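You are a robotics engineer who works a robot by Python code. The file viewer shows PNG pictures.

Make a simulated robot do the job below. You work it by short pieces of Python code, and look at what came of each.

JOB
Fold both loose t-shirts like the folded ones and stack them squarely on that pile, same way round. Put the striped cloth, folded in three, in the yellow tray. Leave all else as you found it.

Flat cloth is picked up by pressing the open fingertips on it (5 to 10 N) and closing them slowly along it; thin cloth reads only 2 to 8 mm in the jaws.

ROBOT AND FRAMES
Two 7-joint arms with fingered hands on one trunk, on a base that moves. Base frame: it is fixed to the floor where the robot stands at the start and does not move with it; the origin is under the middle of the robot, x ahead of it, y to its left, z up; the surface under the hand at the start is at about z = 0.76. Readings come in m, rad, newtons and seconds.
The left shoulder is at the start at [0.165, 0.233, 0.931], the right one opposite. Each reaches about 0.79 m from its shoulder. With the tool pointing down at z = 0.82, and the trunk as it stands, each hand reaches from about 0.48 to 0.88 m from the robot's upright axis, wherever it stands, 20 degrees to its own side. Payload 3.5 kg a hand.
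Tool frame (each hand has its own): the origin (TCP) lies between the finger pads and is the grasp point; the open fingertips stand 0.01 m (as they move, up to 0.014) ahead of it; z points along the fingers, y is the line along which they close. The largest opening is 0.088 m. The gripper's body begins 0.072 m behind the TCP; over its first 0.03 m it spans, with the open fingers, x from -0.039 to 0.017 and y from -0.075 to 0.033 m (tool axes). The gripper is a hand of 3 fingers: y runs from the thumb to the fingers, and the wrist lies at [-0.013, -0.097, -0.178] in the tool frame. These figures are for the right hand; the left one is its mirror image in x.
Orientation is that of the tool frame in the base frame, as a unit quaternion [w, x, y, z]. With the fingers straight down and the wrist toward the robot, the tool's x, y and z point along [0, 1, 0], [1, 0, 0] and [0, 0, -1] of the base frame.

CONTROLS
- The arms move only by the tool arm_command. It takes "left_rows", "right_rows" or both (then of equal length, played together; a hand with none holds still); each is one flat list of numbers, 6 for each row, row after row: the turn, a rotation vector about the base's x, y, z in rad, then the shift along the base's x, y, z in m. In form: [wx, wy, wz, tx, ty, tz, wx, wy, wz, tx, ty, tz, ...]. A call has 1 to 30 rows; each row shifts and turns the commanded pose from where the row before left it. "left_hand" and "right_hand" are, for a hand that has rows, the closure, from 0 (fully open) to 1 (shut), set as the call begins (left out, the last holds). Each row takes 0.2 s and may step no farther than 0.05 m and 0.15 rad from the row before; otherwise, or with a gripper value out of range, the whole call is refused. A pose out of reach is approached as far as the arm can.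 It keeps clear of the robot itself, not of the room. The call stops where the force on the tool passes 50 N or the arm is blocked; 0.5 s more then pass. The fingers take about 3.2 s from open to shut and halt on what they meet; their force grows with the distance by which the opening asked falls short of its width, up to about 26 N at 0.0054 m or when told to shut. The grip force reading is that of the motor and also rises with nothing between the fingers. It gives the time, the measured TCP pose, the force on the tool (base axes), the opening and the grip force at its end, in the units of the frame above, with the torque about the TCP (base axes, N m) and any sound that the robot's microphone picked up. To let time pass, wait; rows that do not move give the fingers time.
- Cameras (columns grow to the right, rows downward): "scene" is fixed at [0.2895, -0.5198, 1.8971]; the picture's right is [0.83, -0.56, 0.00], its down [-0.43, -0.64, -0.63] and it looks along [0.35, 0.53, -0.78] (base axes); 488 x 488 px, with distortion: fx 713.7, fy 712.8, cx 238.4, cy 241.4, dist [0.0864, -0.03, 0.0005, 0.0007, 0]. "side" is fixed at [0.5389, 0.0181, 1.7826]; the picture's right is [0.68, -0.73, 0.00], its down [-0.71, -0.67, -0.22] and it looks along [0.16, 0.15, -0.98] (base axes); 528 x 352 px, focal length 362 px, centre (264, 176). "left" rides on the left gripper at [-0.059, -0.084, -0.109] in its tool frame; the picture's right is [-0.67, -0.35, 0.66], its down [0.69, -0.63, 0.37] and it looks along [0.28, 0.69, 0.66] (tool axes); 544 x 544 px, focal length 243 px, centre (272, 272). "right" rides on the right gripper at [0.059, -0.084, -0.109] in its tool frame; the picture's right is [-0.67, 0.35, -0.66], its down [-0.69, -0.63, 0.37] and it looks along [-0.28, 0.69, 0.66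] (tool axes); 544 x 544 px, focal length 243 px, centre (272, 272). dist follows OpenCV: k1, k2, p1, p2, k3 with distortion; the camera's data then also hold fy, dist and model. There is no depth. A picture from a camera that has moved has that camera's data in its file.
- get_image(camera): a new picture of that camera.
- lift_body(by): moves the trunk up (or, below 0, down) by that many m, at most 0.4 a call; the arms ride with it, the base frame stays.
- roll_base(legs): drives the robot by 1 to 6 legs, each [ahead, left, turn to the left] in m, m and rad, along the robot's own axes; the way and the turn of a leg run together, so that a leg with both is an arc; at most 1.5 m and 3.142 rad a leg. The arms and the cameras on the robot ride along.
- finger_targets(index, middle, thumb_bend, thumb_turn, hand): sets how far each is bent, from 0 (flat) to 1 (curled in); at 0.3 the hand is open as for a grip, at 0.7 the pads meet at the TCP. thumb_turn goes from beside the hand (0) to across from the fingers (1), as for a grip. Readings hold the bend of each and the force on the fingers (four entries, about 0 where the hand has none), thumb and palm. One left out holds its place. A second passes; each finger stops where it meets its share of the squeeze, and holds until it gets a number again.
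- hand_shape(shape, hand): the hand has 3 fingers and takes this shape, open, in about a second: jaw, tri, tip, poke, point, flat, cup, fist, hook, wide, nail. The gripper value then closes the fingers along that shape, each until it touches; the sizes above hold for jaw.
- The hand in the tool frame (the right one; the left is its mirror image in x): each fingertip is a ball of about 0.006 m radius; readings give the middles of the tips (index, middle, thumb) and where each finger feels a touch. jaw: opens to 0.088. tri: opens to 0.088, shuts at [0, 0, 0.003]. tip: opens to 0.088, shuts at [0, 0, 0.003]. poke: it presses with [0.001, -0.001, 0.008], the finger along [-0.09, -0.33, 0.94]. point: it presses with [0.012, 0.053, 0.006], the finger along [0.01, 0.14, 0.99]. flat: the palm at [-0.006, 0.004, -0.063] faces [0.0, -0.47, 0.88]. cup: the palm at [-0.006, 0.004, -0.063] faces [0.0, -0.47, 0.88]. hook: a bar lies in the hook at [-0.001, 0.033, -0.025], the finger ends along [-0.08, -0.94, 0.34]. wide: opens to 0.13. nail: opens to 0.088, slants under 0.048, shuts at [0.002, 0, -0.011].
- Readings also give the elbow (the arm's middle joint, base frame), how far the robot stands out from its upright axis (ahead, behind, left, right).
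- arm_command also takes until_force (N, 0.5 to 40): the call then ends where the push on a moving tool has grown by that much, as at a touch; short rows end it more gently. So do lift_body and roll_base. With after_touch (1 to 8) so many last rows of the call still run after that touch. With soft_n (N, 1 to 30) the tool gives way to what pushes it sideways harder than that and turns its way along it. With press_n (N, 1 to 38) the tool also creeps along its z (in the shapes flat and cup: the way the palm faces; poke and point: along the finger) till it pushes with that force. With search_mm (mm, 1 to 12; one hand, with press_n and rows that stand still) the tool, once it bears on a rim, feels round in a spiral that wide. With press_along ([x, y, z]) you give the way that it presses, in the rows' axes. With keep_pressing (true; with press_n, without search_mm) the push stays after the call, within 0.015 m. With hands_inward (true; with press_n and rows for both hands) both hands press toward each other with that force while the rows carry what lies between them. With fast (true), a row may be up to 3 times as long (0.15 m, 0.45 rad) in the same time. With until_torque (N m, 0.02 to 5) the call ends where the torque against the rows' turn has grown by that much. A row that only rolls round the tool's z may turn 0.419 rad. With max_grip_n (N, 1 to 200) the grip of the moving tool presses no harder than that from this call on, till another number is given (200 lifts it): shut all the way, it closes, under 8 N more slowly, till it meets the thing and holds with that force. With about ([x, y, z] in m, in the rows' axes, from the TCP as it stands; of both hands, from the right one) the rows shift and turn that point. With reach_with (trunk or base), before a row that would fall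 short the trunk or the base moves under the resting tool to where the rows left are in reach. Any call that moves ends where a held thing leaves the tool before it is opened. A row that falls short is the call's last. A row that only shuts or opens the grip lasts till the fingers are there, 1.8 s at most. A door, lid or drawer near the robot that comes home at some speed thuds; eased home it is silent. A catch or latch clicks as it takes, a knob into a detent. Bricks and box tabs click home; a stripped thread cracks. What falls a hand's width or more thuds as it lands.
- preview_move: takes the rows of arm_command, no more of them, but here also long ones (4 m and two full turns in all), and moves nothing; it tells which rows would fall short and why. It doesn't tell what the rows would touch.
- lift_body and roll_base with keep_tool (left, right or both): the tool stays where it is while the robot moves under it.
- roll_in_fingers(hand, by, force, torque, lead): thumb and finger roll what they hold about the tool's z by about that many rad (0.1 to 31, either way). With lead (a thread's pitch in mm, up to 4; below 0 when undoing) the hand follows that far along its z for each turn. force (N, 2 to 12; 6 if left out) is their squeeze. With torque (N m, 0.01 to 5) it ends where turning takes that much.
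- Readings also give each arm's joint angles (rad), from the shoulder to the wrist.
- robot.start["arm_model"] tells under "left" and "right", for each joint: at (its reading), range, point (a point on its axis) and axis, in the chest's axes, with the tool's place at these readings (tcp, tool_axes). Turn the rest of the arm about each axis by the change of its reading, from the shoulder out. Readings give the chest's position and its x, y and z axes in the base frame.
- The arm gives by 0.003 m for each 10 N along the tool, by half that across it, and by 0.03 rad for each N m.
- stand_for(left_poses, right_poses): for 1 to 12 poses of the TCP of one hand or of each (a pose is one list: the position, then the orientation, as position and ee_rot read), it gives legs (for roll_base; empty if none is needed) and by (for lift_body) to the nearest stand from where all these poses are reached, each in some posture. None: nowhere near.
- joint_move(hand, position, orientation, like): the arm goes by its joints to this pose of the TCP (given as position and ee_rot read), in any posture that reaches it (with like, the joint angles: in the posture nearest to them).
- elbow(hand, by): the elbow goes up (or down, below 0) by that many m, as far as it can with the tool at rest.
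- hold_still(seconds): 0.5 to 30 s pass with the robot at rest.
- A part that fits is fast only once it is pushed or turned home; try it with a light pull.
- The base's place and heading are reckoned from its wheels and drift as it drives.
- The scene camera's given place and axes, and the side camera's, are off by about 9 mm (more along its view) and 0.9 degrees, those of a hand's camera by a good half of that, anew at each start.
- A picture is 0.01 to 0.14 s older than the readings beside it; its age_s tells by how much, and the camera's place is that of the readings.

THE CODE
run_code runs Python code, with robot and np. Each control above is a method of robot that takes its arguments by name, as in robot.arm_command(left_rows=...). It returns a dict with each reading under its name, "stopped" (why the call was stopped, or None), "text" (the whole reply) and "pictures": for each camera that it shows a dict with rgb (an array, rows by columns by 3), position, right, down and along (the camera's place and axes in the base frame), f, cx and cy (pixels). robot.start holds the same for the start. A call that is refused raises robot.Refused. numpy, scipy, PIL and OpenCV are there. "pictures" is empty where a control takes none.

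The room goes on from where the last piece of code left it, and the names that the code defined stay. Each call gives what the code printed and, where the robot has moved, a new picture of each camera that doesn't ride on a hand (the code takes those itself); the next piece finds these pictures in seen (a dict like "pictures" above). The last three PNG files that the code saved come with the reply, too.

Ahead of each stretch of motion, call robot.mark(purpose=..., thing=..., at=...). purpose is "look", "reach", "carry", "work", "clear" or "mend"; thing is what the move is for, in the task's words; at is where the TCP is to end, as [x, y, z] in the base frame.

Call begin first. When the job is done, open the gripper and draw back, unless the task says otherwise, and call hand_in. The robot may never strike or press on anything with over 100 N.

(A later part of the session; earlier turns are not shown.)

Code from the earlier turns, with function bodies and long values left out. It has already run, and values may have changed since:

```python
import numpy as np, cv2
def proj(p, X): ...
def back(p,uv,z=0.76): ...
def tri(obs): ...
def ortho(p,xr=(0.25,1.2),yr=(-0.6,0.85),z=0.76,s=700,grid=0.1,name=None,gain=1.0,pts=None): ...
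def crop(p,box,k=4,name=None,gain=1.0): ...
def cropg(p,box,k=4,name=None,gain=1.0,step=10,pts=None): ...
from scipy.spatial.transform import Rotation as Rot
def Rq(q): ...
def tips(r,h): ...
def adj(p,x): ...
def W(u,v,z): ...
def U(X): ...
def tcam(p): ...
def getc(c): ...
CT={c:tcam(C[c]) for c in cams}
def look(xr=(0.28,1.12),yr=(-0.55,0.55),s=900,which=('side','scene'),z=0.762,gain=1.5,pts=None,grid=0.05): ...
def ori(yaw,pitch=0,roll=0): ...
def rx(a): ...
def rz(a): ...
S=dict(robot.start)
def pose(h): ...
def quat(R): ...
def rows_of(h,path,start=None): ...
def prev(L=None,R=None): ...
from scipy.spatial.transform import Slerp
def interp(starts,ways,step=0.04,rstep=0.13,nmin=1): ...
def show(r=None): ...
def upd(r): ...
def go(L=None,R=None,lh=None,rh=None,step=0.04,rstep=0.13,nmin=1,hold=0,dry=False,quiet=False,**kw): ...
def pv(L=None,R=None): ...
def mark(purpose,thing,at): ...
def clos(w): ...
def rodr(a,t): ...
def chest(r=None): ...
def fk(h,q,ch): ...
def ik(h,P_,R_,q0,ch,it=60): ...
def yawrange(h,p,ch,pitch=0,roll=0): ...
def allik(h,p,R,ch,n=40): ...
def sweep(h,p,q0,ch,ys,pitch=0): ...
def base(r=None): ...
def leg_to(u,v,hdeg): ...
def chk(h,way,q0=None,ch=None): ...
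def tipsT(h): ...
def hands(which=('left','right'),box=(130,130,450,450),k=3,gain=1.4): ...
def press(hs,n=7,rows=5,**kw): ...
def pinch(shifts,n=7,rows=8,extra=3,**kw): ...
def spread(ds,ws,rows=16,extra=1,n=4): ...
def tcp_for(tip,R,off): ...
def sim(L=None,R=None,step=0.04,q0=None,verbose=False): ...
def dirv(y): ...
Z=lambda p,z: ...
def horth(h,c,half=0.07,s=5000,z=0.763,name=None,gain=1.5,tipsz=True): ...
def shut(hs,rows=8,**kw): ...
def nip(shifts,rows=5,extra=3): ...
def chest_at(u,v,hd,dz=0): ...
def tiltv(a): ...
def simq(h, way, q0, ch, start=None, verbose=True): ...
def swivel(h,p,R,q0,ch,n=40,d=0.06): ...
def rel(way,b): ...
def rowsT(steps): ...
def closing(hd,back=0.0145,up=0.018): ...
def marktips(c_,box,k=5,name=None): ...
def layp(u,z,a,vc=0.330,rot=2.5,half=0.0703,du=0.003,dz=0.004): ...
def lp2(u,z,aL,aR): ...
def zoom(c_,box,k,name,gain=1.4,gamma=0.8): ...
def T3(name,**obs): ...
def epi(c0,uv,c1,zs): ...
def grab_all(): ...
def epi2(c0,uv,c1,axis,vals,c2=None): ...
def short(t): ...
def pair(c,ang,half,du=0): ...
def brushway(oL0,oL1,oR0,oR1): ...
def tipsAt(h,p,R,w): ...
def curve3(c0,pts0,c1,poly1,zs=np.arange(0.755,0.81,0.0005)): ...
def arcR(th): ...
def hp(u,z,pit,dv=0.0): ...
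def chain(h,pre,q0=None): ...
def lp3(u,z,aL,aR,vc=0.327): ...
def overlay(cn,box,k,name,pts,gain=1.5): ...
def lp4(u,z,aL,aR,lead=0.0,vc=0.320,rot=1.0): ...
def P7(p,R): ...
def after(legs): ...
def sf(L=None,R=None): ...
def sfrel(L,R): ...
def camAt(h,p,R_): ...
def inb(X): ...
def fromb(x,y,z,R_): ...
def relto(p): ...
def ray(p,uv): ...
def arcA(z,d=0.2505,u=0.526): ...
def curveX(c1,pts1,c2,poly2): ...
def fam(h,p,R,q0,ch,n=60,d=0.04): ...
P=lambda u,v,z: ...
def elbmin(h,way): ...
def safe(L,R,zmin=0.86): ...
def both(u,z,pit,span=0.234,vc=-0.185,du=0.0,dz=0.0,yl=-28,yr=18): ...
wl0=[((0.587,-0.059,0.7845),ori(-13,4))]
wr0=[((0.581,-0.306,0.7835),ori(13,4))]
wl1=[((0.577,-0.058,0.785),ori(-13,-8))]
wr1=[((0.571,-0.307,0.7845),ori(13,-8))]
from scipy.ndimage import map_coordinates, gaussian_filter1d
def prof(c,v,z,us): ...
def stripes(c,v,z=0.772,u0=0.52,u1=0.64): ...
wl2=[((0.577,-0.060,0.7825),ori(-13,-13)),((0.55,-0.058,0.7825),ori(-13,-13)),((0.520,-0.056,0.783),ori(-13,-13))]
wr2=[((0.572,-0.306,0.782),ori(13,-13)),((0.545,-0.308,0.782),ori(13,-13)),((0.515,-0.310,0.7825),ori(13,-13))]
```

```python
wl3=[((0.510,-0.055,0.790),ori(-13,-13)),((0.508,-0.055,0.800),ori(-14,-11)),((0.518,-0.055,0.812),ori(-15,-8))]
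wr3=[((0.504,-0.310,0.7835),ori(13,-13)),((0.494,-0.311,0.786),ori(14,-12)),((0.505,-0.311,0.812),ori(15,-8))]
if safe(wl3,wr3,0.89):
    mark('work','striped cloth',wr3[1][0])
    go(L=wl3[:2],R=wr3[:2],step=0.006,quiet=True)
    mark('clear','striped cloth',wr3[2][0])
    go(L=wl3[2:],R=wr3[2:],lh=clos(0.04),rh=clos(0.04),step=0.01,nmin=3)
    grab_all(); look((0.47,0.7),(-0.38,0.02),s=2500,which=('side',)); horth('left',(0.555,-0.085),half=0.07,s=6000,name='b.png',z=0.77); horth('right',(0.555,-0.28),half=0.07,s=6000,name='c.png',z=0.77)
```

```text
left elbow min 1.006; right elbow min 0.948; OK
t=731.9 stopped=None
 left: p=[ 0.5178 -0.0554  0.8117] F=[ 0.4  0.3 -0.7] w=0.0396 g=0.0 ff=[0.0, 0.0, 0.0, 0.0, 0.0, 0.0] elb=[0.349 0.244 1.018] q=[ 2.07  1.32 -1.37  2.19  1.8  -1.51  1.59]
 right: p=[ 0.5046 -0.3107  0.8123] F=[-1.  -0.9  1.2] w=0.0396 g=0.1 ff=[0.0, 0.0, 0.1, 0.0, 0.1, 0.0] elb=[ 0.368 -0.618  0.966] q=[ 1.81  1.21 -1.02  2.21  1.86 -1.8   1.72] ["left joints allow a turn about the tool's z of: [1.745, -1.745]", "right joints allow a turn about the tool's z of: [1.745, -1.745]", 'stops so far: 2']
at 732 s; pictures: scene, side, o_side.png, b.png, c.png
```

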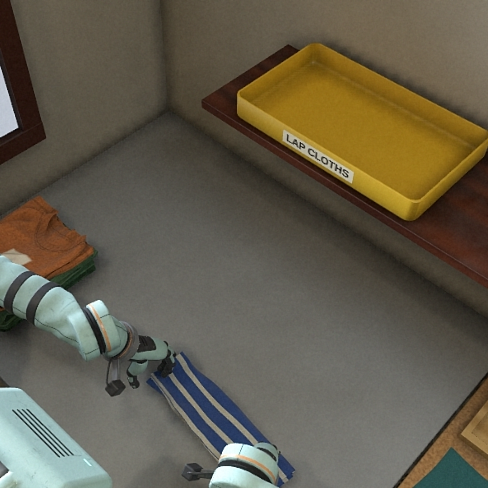

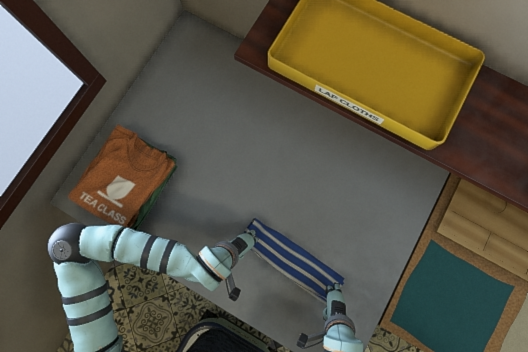

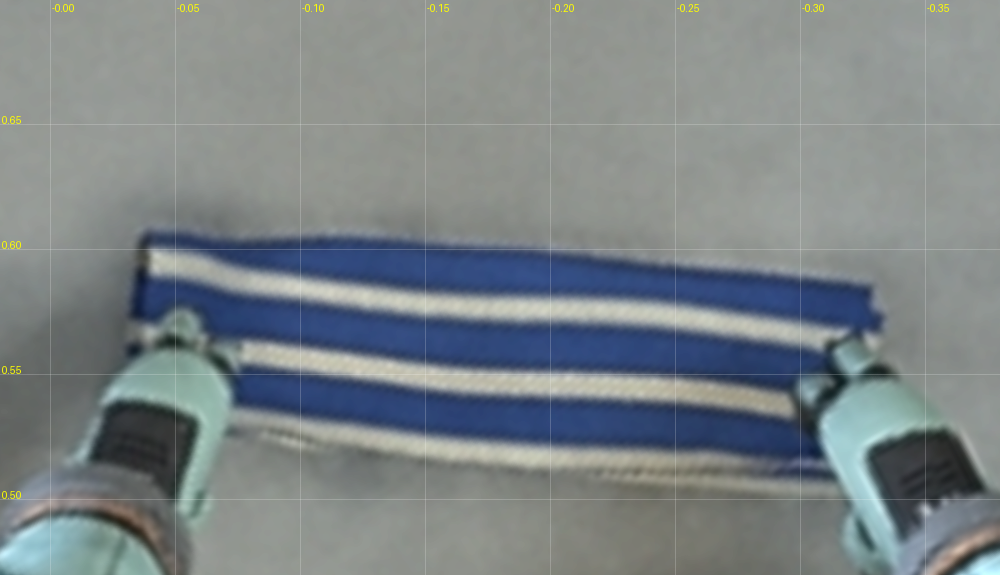

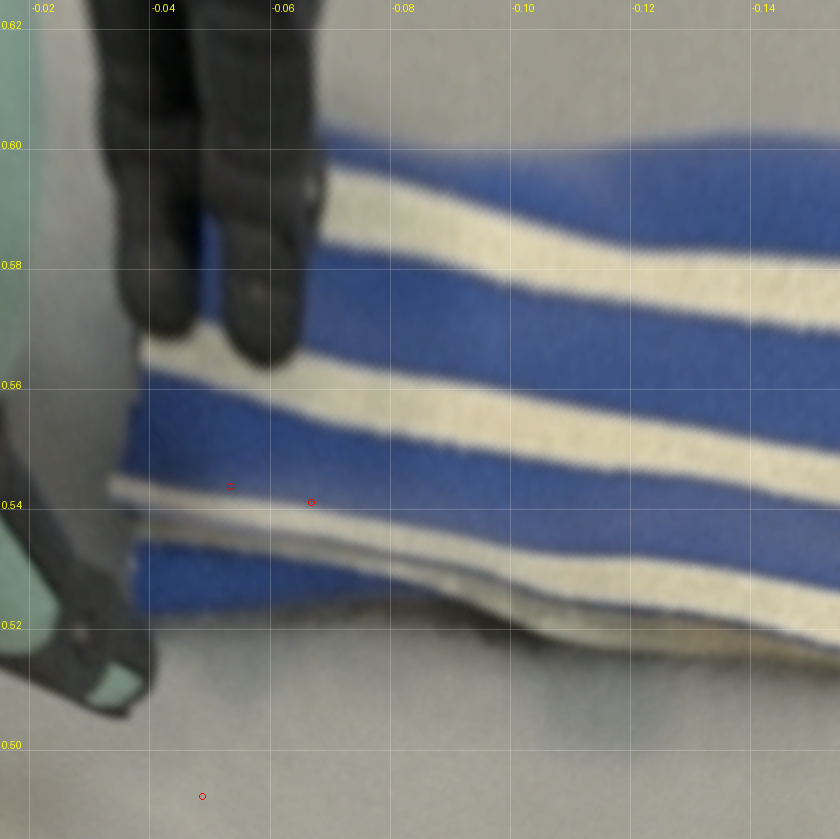

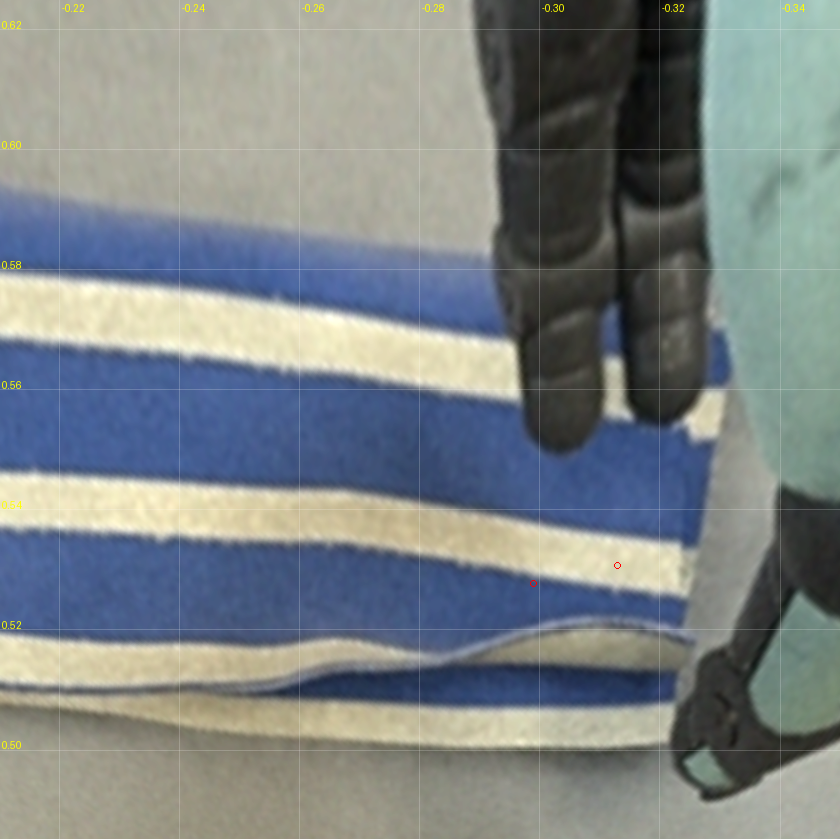

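```python
def fingc(h,R,w): 
    t=np.array(tipsAt(h,np.zeros(3),R,w)); return (t[0]+t[1])/2
def byF(h,F,R,w=0.04): return (np.array(F,float)-fingc(h,R,w),R)
def simAt(h,way,b,q0=None):
    ch=chest_at(*b); q=np.array(S[h+'_joint angles']) if q0 is None else np.array(q0)
    p0,R0=pose(h); E=[];Q=[];err=0
    # keep tool while base moves
    b0=base()
    for s in np.linspace(0,1,12)[1:]:
        c=chest_at(b0[0]+s*(b[0]-b0[0]),b0[1]+s*(b[1]-b0[1]),b0[2]+s*(b[2]-b0[2])); r=ik(h,p0,R0,q,c); q=np.array(r[0])
    print(h,'after drive q',np.round(q,2),'elb',np.round(fk(h,q,ch)[2][3],3),'err',np.round(r[1],4) if np.isscalar(r[1]) else np.round(np.linalg.norm(r[1]),4))
    for p1,R1 in way:
        p1=np.array(p1,float); sl=Slerp([0,1],Rot.from_matrix([R0,R1]))
        for s in np.linspace(0,1,7)[1:]:
            r=ik(h,p0+s*(p1-p0),sl(s).as_matrix(),q,ch); q=np.array(r[0])
        o=fk(h,q,ch); print('   ',np.round(p1,3),'q',np.round(q,2),'elb',np.round(o[2][3],3),'wr',np.round(o[2][5],3),'err %.4f'%np.linalg.norm(o[0]-p1))
        p0,R0=p1,R1
for bu in (-0.25,-0.28):
  for h,F0,sg in (('left',(0.556,-0.085,0.771),-1),('right',(0.533,-0.28,0.771),1)):
    way=[byF(h,F0,ori(sg*15,-8)),byF(h,(0.40,F0[1],0.771),ori(sg*15,0)),byF(h,(0.364,F0[1],0.771),ori(sg*15,20)),byF(h,(0.364,F0[1],0.771),ori(sg*18,40))]
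    simAt(h,way,(bu,-0.185,0.0))
```

```text
left after drive q [ 2.02  0.79 -1.29  0.99  1.84 -1.41  0.82] elb [0.206 0.123 0.974] err 0.0005
    [ 0.531 -0.08   0.778] q [ 1.99  0.67 -1.3   0.85  1.8  -1.34  0.77] elb [0.214 0.091 0.955] wr [ 0.464 -0.049  0.967] err 0.0004
    [ 0.374 -0.08   0.774] q [ 1.95  1.13 -1.39  1.94  1.48 -1.33  1.51] elb [0.163 0.216 0.98 ] wr [ 0.284 -0.043  0.952] err 0.0001
    [ 0.338 -0.08   0.765] q [ 1.78  1.23 -1.38  2.3   0.89 -1.4   1.93] elb [0.141 0.249 0.95 ] wr [ 0.195 -0.029  0.899] err 0.0000
    [ 0.342 -0.08   0.756] q [ 1.54  1.23 -1.39  2.35  0.23 -1.38  2.11] elb [0.124 0.265 0.902] wr [ 0.167 -0.01   0.83 ] err 0.0000
right after drive q [ 1.86  0.76 -0.95  1.08  1.68 -1.63  0.91] elb [ 0.208 -0.497  0.935] err 0.0003
    [ 0.508 -0.285  0.778] q [ 1.83  0.69 -0.97  1.05  1.6  -1.56  0.93] elb [ 0.212 -0.48   0.919] wr [ 0.442 -0.315  0.967] err 0.0002
    [ 0.374 -0.285  0.774] q [ 1.66  1.03 -1.    1.93  1.48 -1.62  1.5 ] elb [ 0.169 -0.583  0.912] wr [ 0.284 -0.322  0.952] err 0.0000
    [ 0.338 -0.285  0.765] q [ 1.45  1.12 -0.98  2.29  0.95 -1.57  1.75] elb [ 0.137 -0.617  0.877] wr [ 0.195 -0.336  0.899] err 0.0000
    [ 0.342 -0.285  0.756] q [ 1.21  1.13 -1.01  2.35  0.26 -1.35  1.82] elb [ 0.104 -0.636  0.835] wr [ 0.167 -0.355  0.83 ] err 0.0001
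left after drive q [ 2.04  0.64 -1.26  0.67  1.86 -1.4   0.63] elb [0.185 0.078 0.97 ] err 0.0005
    [ 0.531 -0.08   0.778] q [ 2.03  0.44 -1.25  0.36  1.86 -1.32  0.47] elb [0.186 0.021 0.953] wr [ 0.465 -0.049  0.967] err 0.0003
    [ 0.374 -0.08   0.774] q [ 1.95  1.08 -1.39  1.81  1.5  -1.29  1.41] elb [0.141 0.205 0.977] wr [ 0.284 -0.043  0.952] err 0.0001
    [ 0.338 -0.08   0.765] q [ 1.78  1.2  -1.37  2.19  0.88 -1.31  1.84] elb [0.116 0.243 0.948] wr [ 0.195 -0.029  0.899] err 0.0000
    [ 0.342 -0.08   0.756] q [ 1.53  1.21 -1.35  2.25  0.22 -1.27  2.04] elb [0.098 0.261 0.898] wr [ 0.167 -0.01   0.83 ] err 0.0000
right after drive q [ 1.91  0.65 -0.93  0.81  1.65 -1.58  0.74] elb [ 0.186 -0.461  0.942] err 0.0002
    [ 0.508 -0.285  0.778] q [ 1.89  0.58 -0.96  0.77  1.58 -1.49  0.75] elb [ 0.187 -0.443  0.927] wr [ 0.442 -0.315  0.967] err 0.0002
    [ 0.374 -0.285  0.774] q [ 1.67  0.99 -0.99  1.8   1.47 -1.58  1.4 ] elb [ 0.146 -0.571  0.909] wr [ 0.284 -0.322  0.952] err 0.0000
    [ 0.338 -0.285  0.765] q [ 1.46  1.09 -0.97  2.18  0.93 -1.49  1.66] elb [ 0.112 -0.61   0.874] wr [ 0.195 -0.336  0.899] err 0.0000
    [ 0.342 -0.285  0.756] q [ 1.22  1.09 -0.96  2.24  0.27 -1.25  1.74] elb [ 0.079 -0.629  0.829] wr [ 0.167 -0.355  0.83 ] err 0.0001
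at 732 s; pictures: none, as the robot has not moved
```

```python
mark('reach','striped cloth',(0.508,-0.285,0.778))
upd(robot.roll_base(legs=[leg_to(-0.25,-0.185,0.0)],keep_tool='both')); show(); print(base())
grab_all(); look((0.30,0.7),(-0.38,0.02),s=2200,which=('side',)); horth('left',(0.555,-0.085),half=0.07,s=6000,name='b.png',z=0.77); horth('right',(0.545,-0.28),half=0.07,s=6000,name='c.png',z=0.77)
```

```text
t=736.9 stopped=None
 left: p=[ 0.5226 -0.0566  0.8113] F=[-0.1  0.8  0.8] w=0.0396 g=0.0 ff=[0.0, 0.0, 0.0, 0.1, 0.0, 0.0] elb=[0.209 0.127 0.978] q=[ 2.02  0.81 -1.3   1.02  1.85 -1.42  0.84]
 right: p=[ 0.5097 -0.3118  0.8116] F=[ 0.6 -0.   1. ] w=0.0396 g=0.1 ff=[0.1, 0.0, 0.0, 0.0, 0.0, 0.0] elb=[ 0.209 -0.503  0.939] q=[ 1.86  0.78 -0.96  1.12  1.68 -1.63  0.94] ['stops so far: 2']
(np.float64(-0.24307599313370826), np.float64(-0.1867585381235926), np.float64(0.3290997446005103))
at 737 s; pictures: scene, side, o_side.png, b.png, c.png
```

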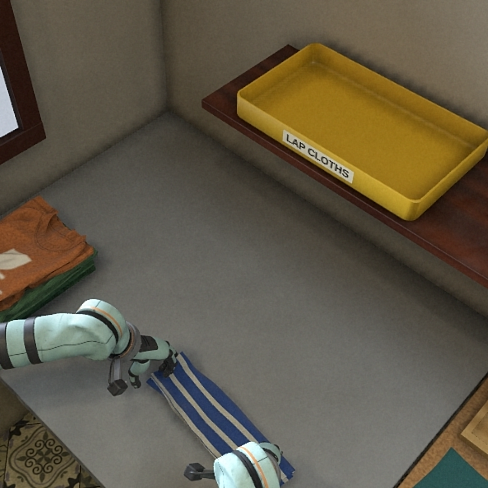

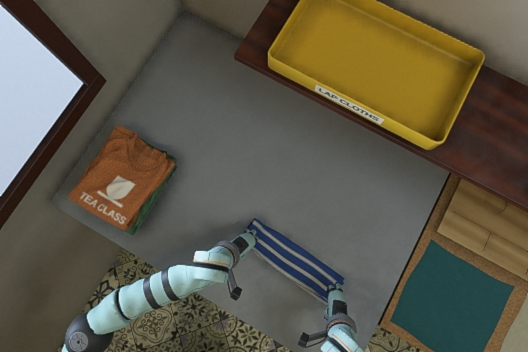

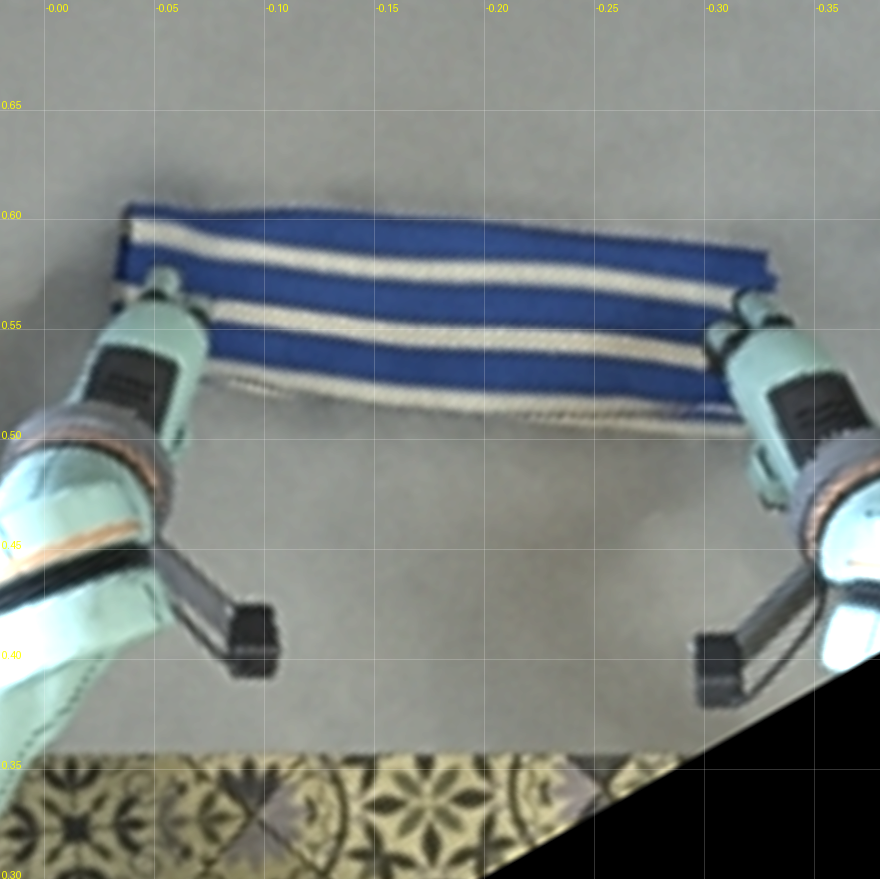

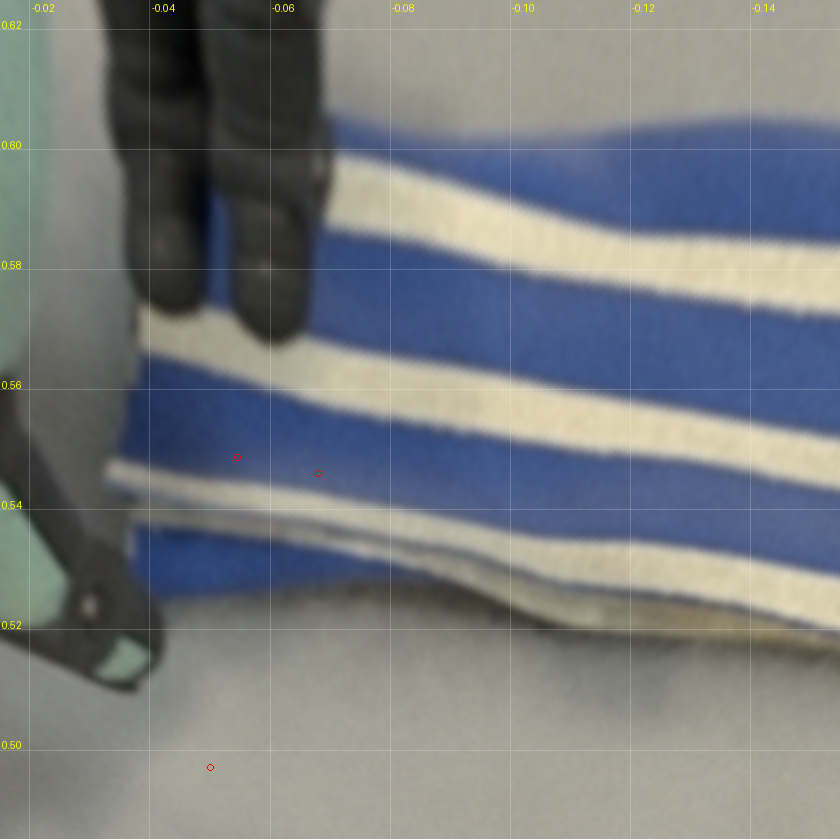

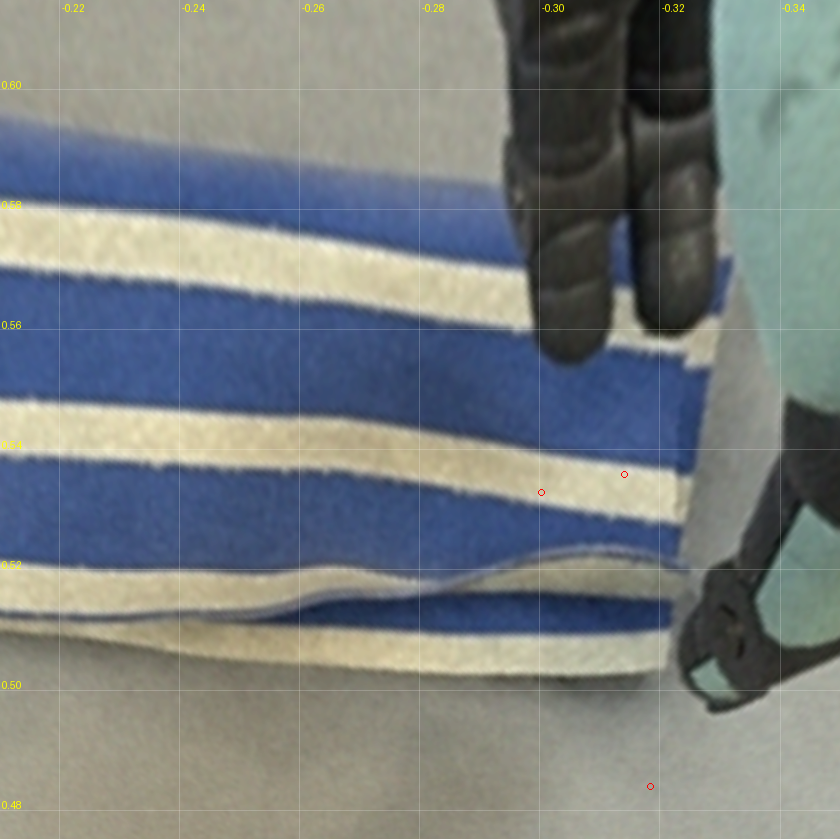

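```python
RLs=ori(-14,-9); RRs=ori(10,-9)
wl=[byF('left',(0.558,-0.080,0.788),RLs),byF('left',(0.559,-0.083,0.7715),RLs)]
wr=[byF('right',(0.526,-0.304,0.791),ori(6,-9)),byF('right',(0.5135,-0.304,0.771),ori(6,-9))]
wr2=[byF('right',(0.513,-0.304,0.786),ori(7,-9)),byF('right',(0.535,-0.287,0.786),RRs),byF('right',(0.536,-0.285,0.774),RRs)]
if safe(wl,wr,0.88):
    mark('work','striped cloth',wr[-1][0])
    go(L=wl,R=wr,step=0.007,hold=1)
    mark('reach','striped cloth',wr2[-1][0])
    go(R=wr2,step=0.01)
    grab_all(); horth('left',(0.555,-0.085),half=0.07,s=6000,name='b.png',z=0.77); horth('right',(0.545,-0.28),half=0.07,s=6000,name='c.png',z=0.77); zoom('scene',(130,330,320,488),5,'a.png',gain=1.6)
```

```text
left elbow min 0.958; right elbow min 0.923; OK
t=739.7 stopped=None
 left: p=[ 0.5325 -0.0786  0.7791] F=[ 1.1 -0.5  0.7] w=0.0396 g=0.1 ff=[0.1, 0.1, 0.1, 0.1, 0.0, 0.0] elb=[0.216 0.098 0.961] q=[ 1.99  0.7  -1.3   0.91  1.81 -1.37  0.82]
 right: p=[ 0.4876 -0.3051  0.7786] F=[-1.  -0.8  0.3] w=0.0396 g=0.0 ff=[0.0, 0.1, 0.0, 0.0, 0.0, 0.0] elb=[ 0.205 -0.516  0.926] q=[ 1.81  0.82 -1.02  1.28  1.62 -1.66  1.23] ["left joints allow a turn about the tool's z of: [0.524, -0.873]", "right joints allow a turn about the tool's z of: [1.222, -1.222]", 'stops so far: 2']
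t=741.5 stopped=None
 left: p=[ 0.5325 -0.0783  0.7789] F=[ 1.5 -0.2  0.3] w=0.0396 g=0.0 ff=[0.0, 0.0, 0.0, 0.0, 0.0, 0.0] elb=[0.216 0.099 0.961] q=[ 1.99  0.7  -1.3   0.91  1.81 -1.37  0.82]
 right: p=[ 0.5105 -0.2871  0.7808] F=[-0.8  0.1 -0.4] w=0.0396 g=0.1 ff=[0.1, 0.1, 0.0, 0.1, 0.0, 0.0] elb=[ 0.214 -0.482  0.927] q=[ 1.85  0.7  -1.    1.08  1.61 -1.62  1.07] ["right joints allow a turn about the tool's z of: [1.047, -0.873]", 'stops so far: 2']
at 741 s; pictures: scene, side, b.png, c.png, a.png
```

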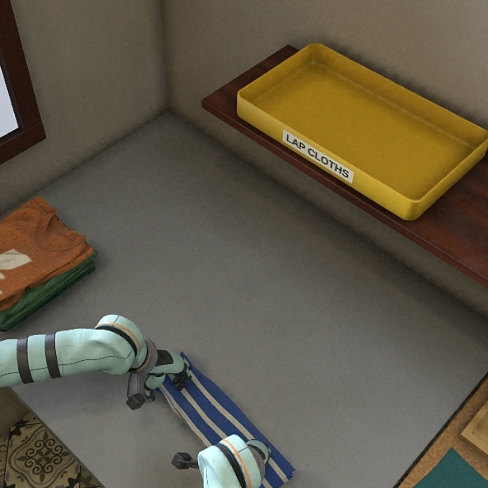

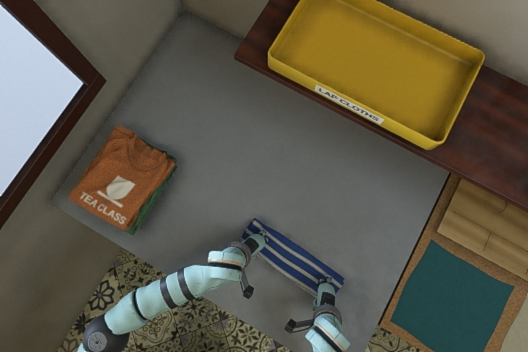

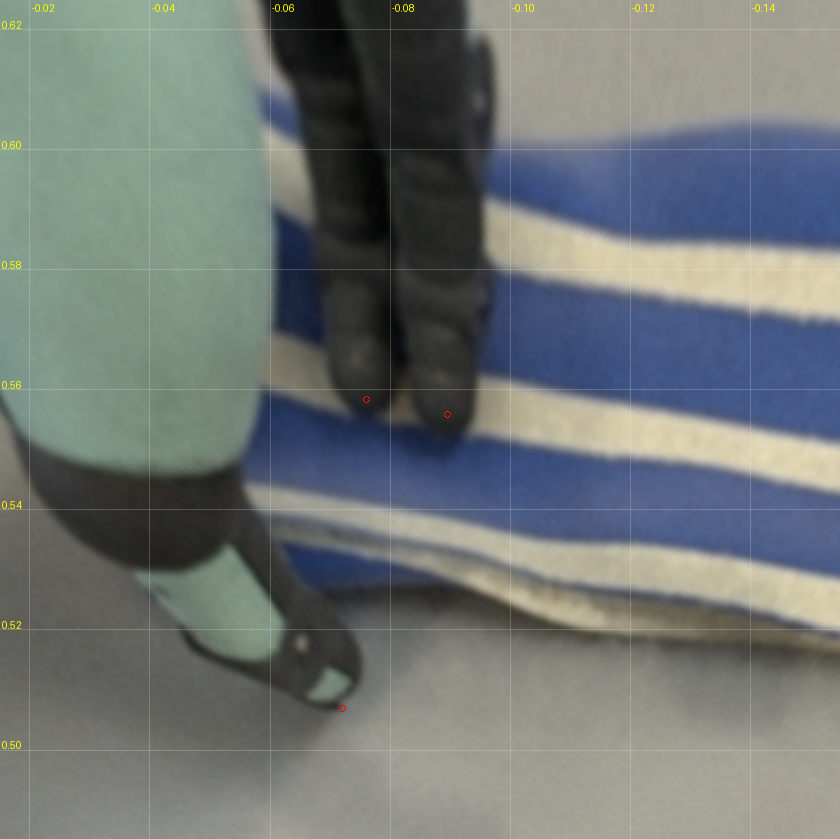

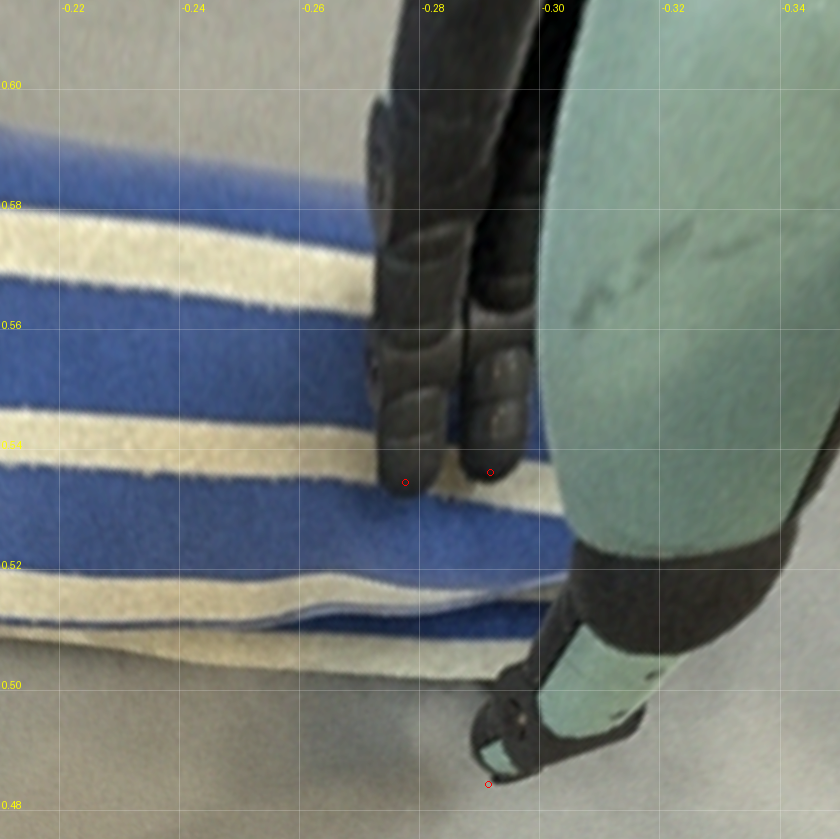

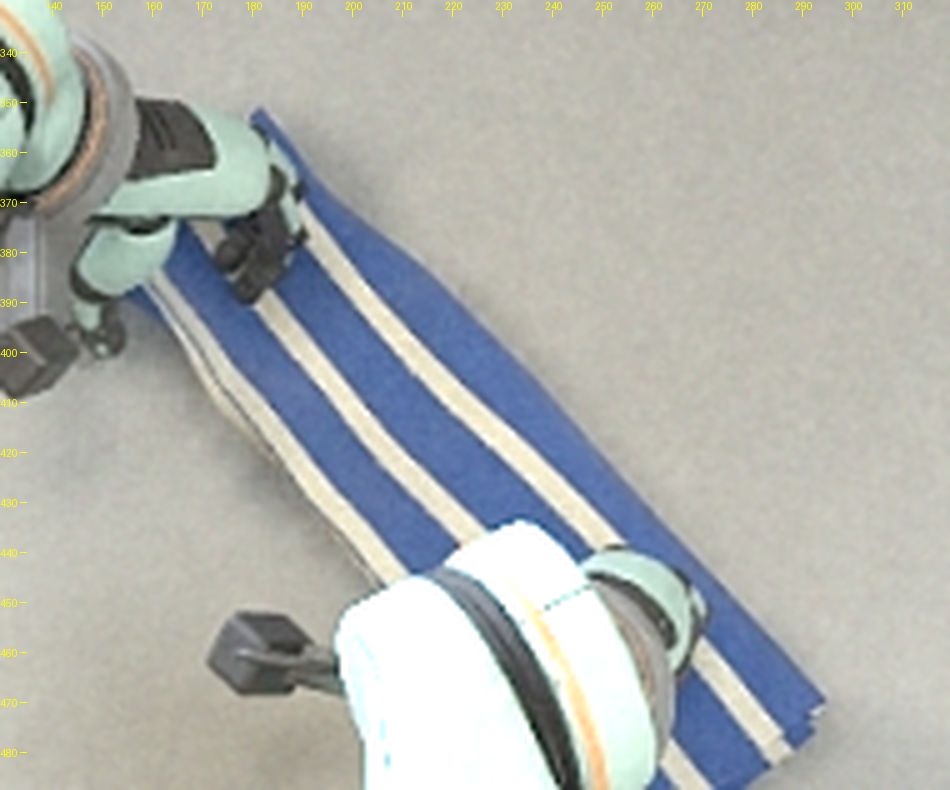

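```python
pl,Rl=pose('left'); pr,Rr=pose('right')
mark('carry','striped cloth',(0.365,-0.286,0.778))
go(L=[(Z(pl,0.777),Rl)],R=[(Z(pr,0.777),Rr)],press_n=4,press_along=[0,0,-1],hold=3,step=0.004)
pl,Rl=pose('left'); pr,Rr=pose('right')
Fl=np.mean(np.array(tipsT('left'))[:2],0); Fr=np.mean(np.array(tipsT('right'))[:2],0); print(Fl,Fr)
d=np.linalg.norm((Fl-Fr)[:2]); vm=(Fl[1]+Fr[1])/2
RL2=ori(-10,-9); RR2=ori(14,-9)
el=byF('left',(0.392,vm+d/2,Fl[2]),RL2); er=byF('right',(0.392,vm-d/2,Fr[2]),RR2)
wl=[(Z(el[0],pl[2]),RL2)]; wr=[(Z(er[0],pr[2]),RR2)]
if safe(wl,wr,0.88):
    go(L=wl,R=wr,press_n=4,press_along=[0,0,-1],step=0.014)
    grab_all(); horth('left',(0.385,-0.10),half=0.07,s=6000,name='b.png',z=0.761); horth('right',(0.385,-0.27),half=0.07,s=6000,name='c.png',z=0.761); look((0.30,0.55),(-0.38,0.02),s=2200,which=('side',))
    print(np.round(tipsT('left'),4),np.round(tipsT('right'),4))
```

```text
t=742.8 stopped=None
 left: p=[ 0.5321 -0.0784  0.7754] F=[ 1.8 -0.4  5.7] w=0.0396 g=0.0 ff=[0.0, 0.0, 0.0, 0.0, 0.0, 0.0] elb=[0.216 0.099 0.958] q=[ 1.98  0.7  -1.3   0.91  1.8  -1.36  0.82]
 right: p=[ 0.5103 -0.287   0.7756] F=[ 0.3 -0.2  4.5] w=0.0396 g=0.0 ff=[0.0, 0.0, 0.0, 0.1, 0.0, 0.0] elb=[ 0.214 -0.483  0.924] q=[ 1.84  0.7  -1.    1.09  1.59 -1.6   1.06] ["left joints allow a turn about the tool's z of: [0.524, -0.873]", "right joints allow a turn about the tool's z of: [1.047, -0.873]", 'stops so far: 2']
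[ 0.5568 -0.0829  0.7683] [ 0.5353 -0.2845  0.7681]
left elbow min 0.961; right elbow min 0.918; OK
t=745.8 stopped=None
 left: p=[ 0.3657 -0.0801  0.7754] F=[1.7 0.4 4.9] w=0.0400 g=0.1 ff=[0.0, 0.0, 0.0, 0.0, 0.0, 0.1] elb=[0.173 0.203 0.99 ] q=[ 2.    1.09 -1.4   1.89  1.71 -1.5   1.58]
 right: p=[ 0.3656 -0.289   0.776 ] F=[-0.1 -1.6  4.2] w=0.0398 g=0.1 ff=[0.0, 0.0, 0.0, 0.1, 0.0, 0.0] elb=[ 0.177 -0.575  0.928] q=[ 1.73  1.02 -1.03  1.87  1.7  -1.74  1.52] ["left joints allow a turn about the tool's z of: [1.92, -1.571]", "right joints allow a turn about the tool's z of: [1.745, -1.92]", 'stops so far: 2']
[[ 0.3899 -0.0896  0.7683]
 [ 0.3913 -0.0759  0.7679]
 [ 0.3393 -0.0756  0.7778]] [[ 0.3889 -0.2777  0.768 ]
 [ 0.3917 -0.2917  0.7686]
 [ 0.3397 -0.2952  0.7778]]
at 746 s; pictures: scene, side, b.png, c.png, o_side.png
```

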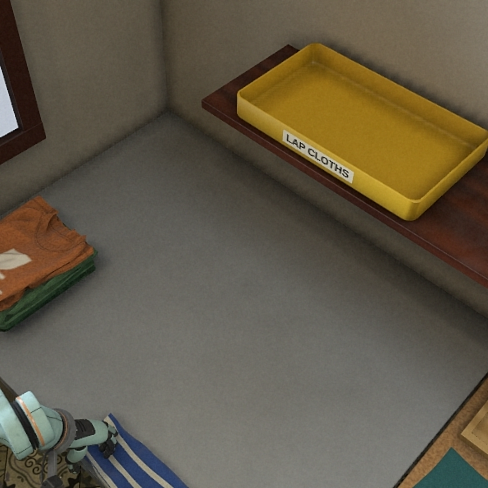

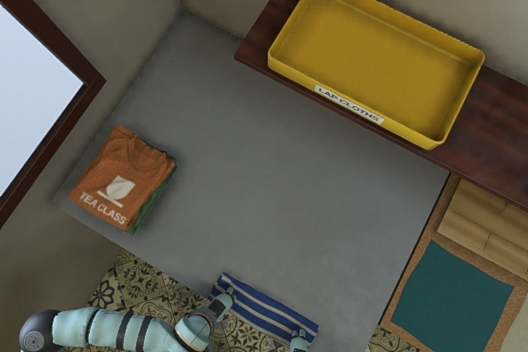

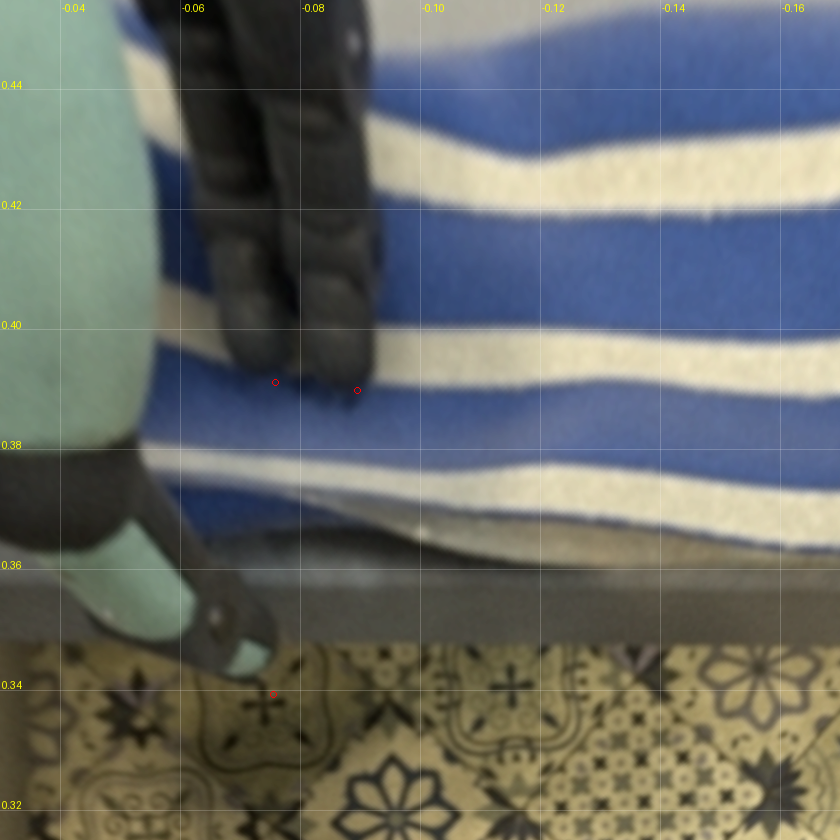

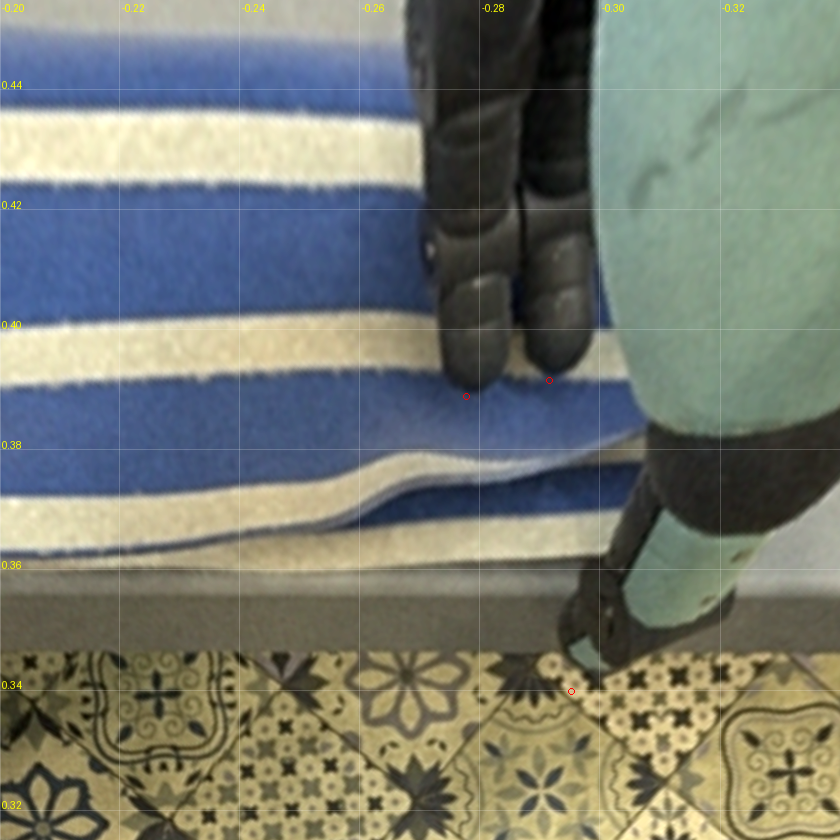

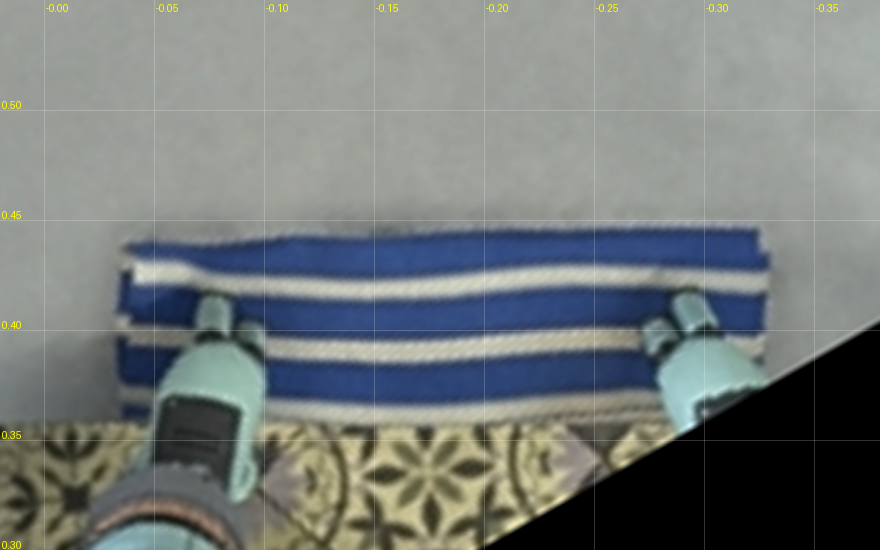

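```python
Fl=np.mean(np.array(tipsT('left'))[:2],0); Fr=np.mean(np.array(tipsT('right'))[:2],0)
def Fact(h):
    p,R=pose(h); return R.T@(np.mean(np.array(tipsT(h))[:2],0)-p)
fl_,fr_=Fact('left'),Fact('right'); print(fl_,fr_)
wl=[];wr=[]
for u_,pit in [(0.380,2),(0.373,13),(0.369,24),(0.367,34)]:
    Rl=ori(-13,pit); Rr=ori(14,pit)
    wl.append((np.array([u_,Fl[1],Fl[2]])-Rl@fl_,Rl)); wr.append((np.array([u_,Fr[1],Fr[2]])-Rr@fr_,Rr))
sim(wl,wr)
if safe(wl,wr,0.80):
    mark('reach','striped cloth',wr[-1][0])
    go(L=wl,R=wr,press_n=3.5,press_along=[0,0,-1],step=0.006,rstep=0.07)
    grab_all(); zoom('left',(200,150,450,420),4,'b.png',gain=1.6); zoom('right',(94,150,344,420),4,'c.png',gain=1.6); look((0.30,0.55),(-0.38,0.02),s=2200,which=('side',))
    print(np.round(tipsT('left'),4),np.round(tipsT('right'),4))
```

```text
[0.0017 0.0259 0.0033] [-0.0018  0.0259  0.0037]
 left: maxerr 0.000 elbow zmin 0.913 v[0.21,0.25] end [0.14 0.25 0.91] wrist zmin 0.85 zmax 0.96 umax 0.28 vmax -0.03 qend [ 1.61  1.19 -1.4   2.36  0.48 -1.53  2.13] q4[1.98,2.36]
 right: maxerr 0.000 elbow zmin 0.845 v[-0.63,-0.59] end [ 0.12 -0.63  0.84] wrist zmin 0.85 zmax 0.96 umax 0.28 vmax -0.32 qend [ 1.29  1.11 -1.02  2.35  0.49 -1.52  1.85] q4[1.96,2.35]
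8 rows: every row is in reach
left elbow min 0.912; right elbow min 0.844; OK
t=748.7 stopped=None
 left: p=[ 0.3437 -0.0788  0.7569] F=[ 1.2 -0.6  0. ] w=0.0400 g=0.1 ff=[0.1, 0.1, 0.0, 0.1, 0.0, 0.0] elb=[0.139 0.255 0.91 ] q=[ 1.59  1.2  -1.36  2.38  0.5  -1.55  2.12]
 right: p=[ 0.3441 -0.2892  0.7581] F=[ 0.1  1.8 -0.5] w=0.0403 g=0.1 ff=[0.0, 0.1, 0.0, 0.0, 0.0, 0.0] elb=[ 0.119 -0.627  0.845] q=[ 1.28  1.11 -1.    2.37  0.51 -1.54  1.85] ["left joints allow a turn about the tool's z of: [5.585, -1.745]", "right joints allow a turn about the tool's z of: [1.745, -1.222]", 'stops so far: 2']
[[ 0.3655 -0.0892  0.769 ]
 [ 0.3682 -0.0756  0.768 ]
 [ 0.3229 -0.074   0.7405]] [[ 0.3661 -0.2782  0.7695]
 [ 0.3696 -0.2921  0.7704]
 [ 0.3239 -0.294   0.7413]]
at 749 s; pictures: scene, side, b.png, c.png, o_side.png
```

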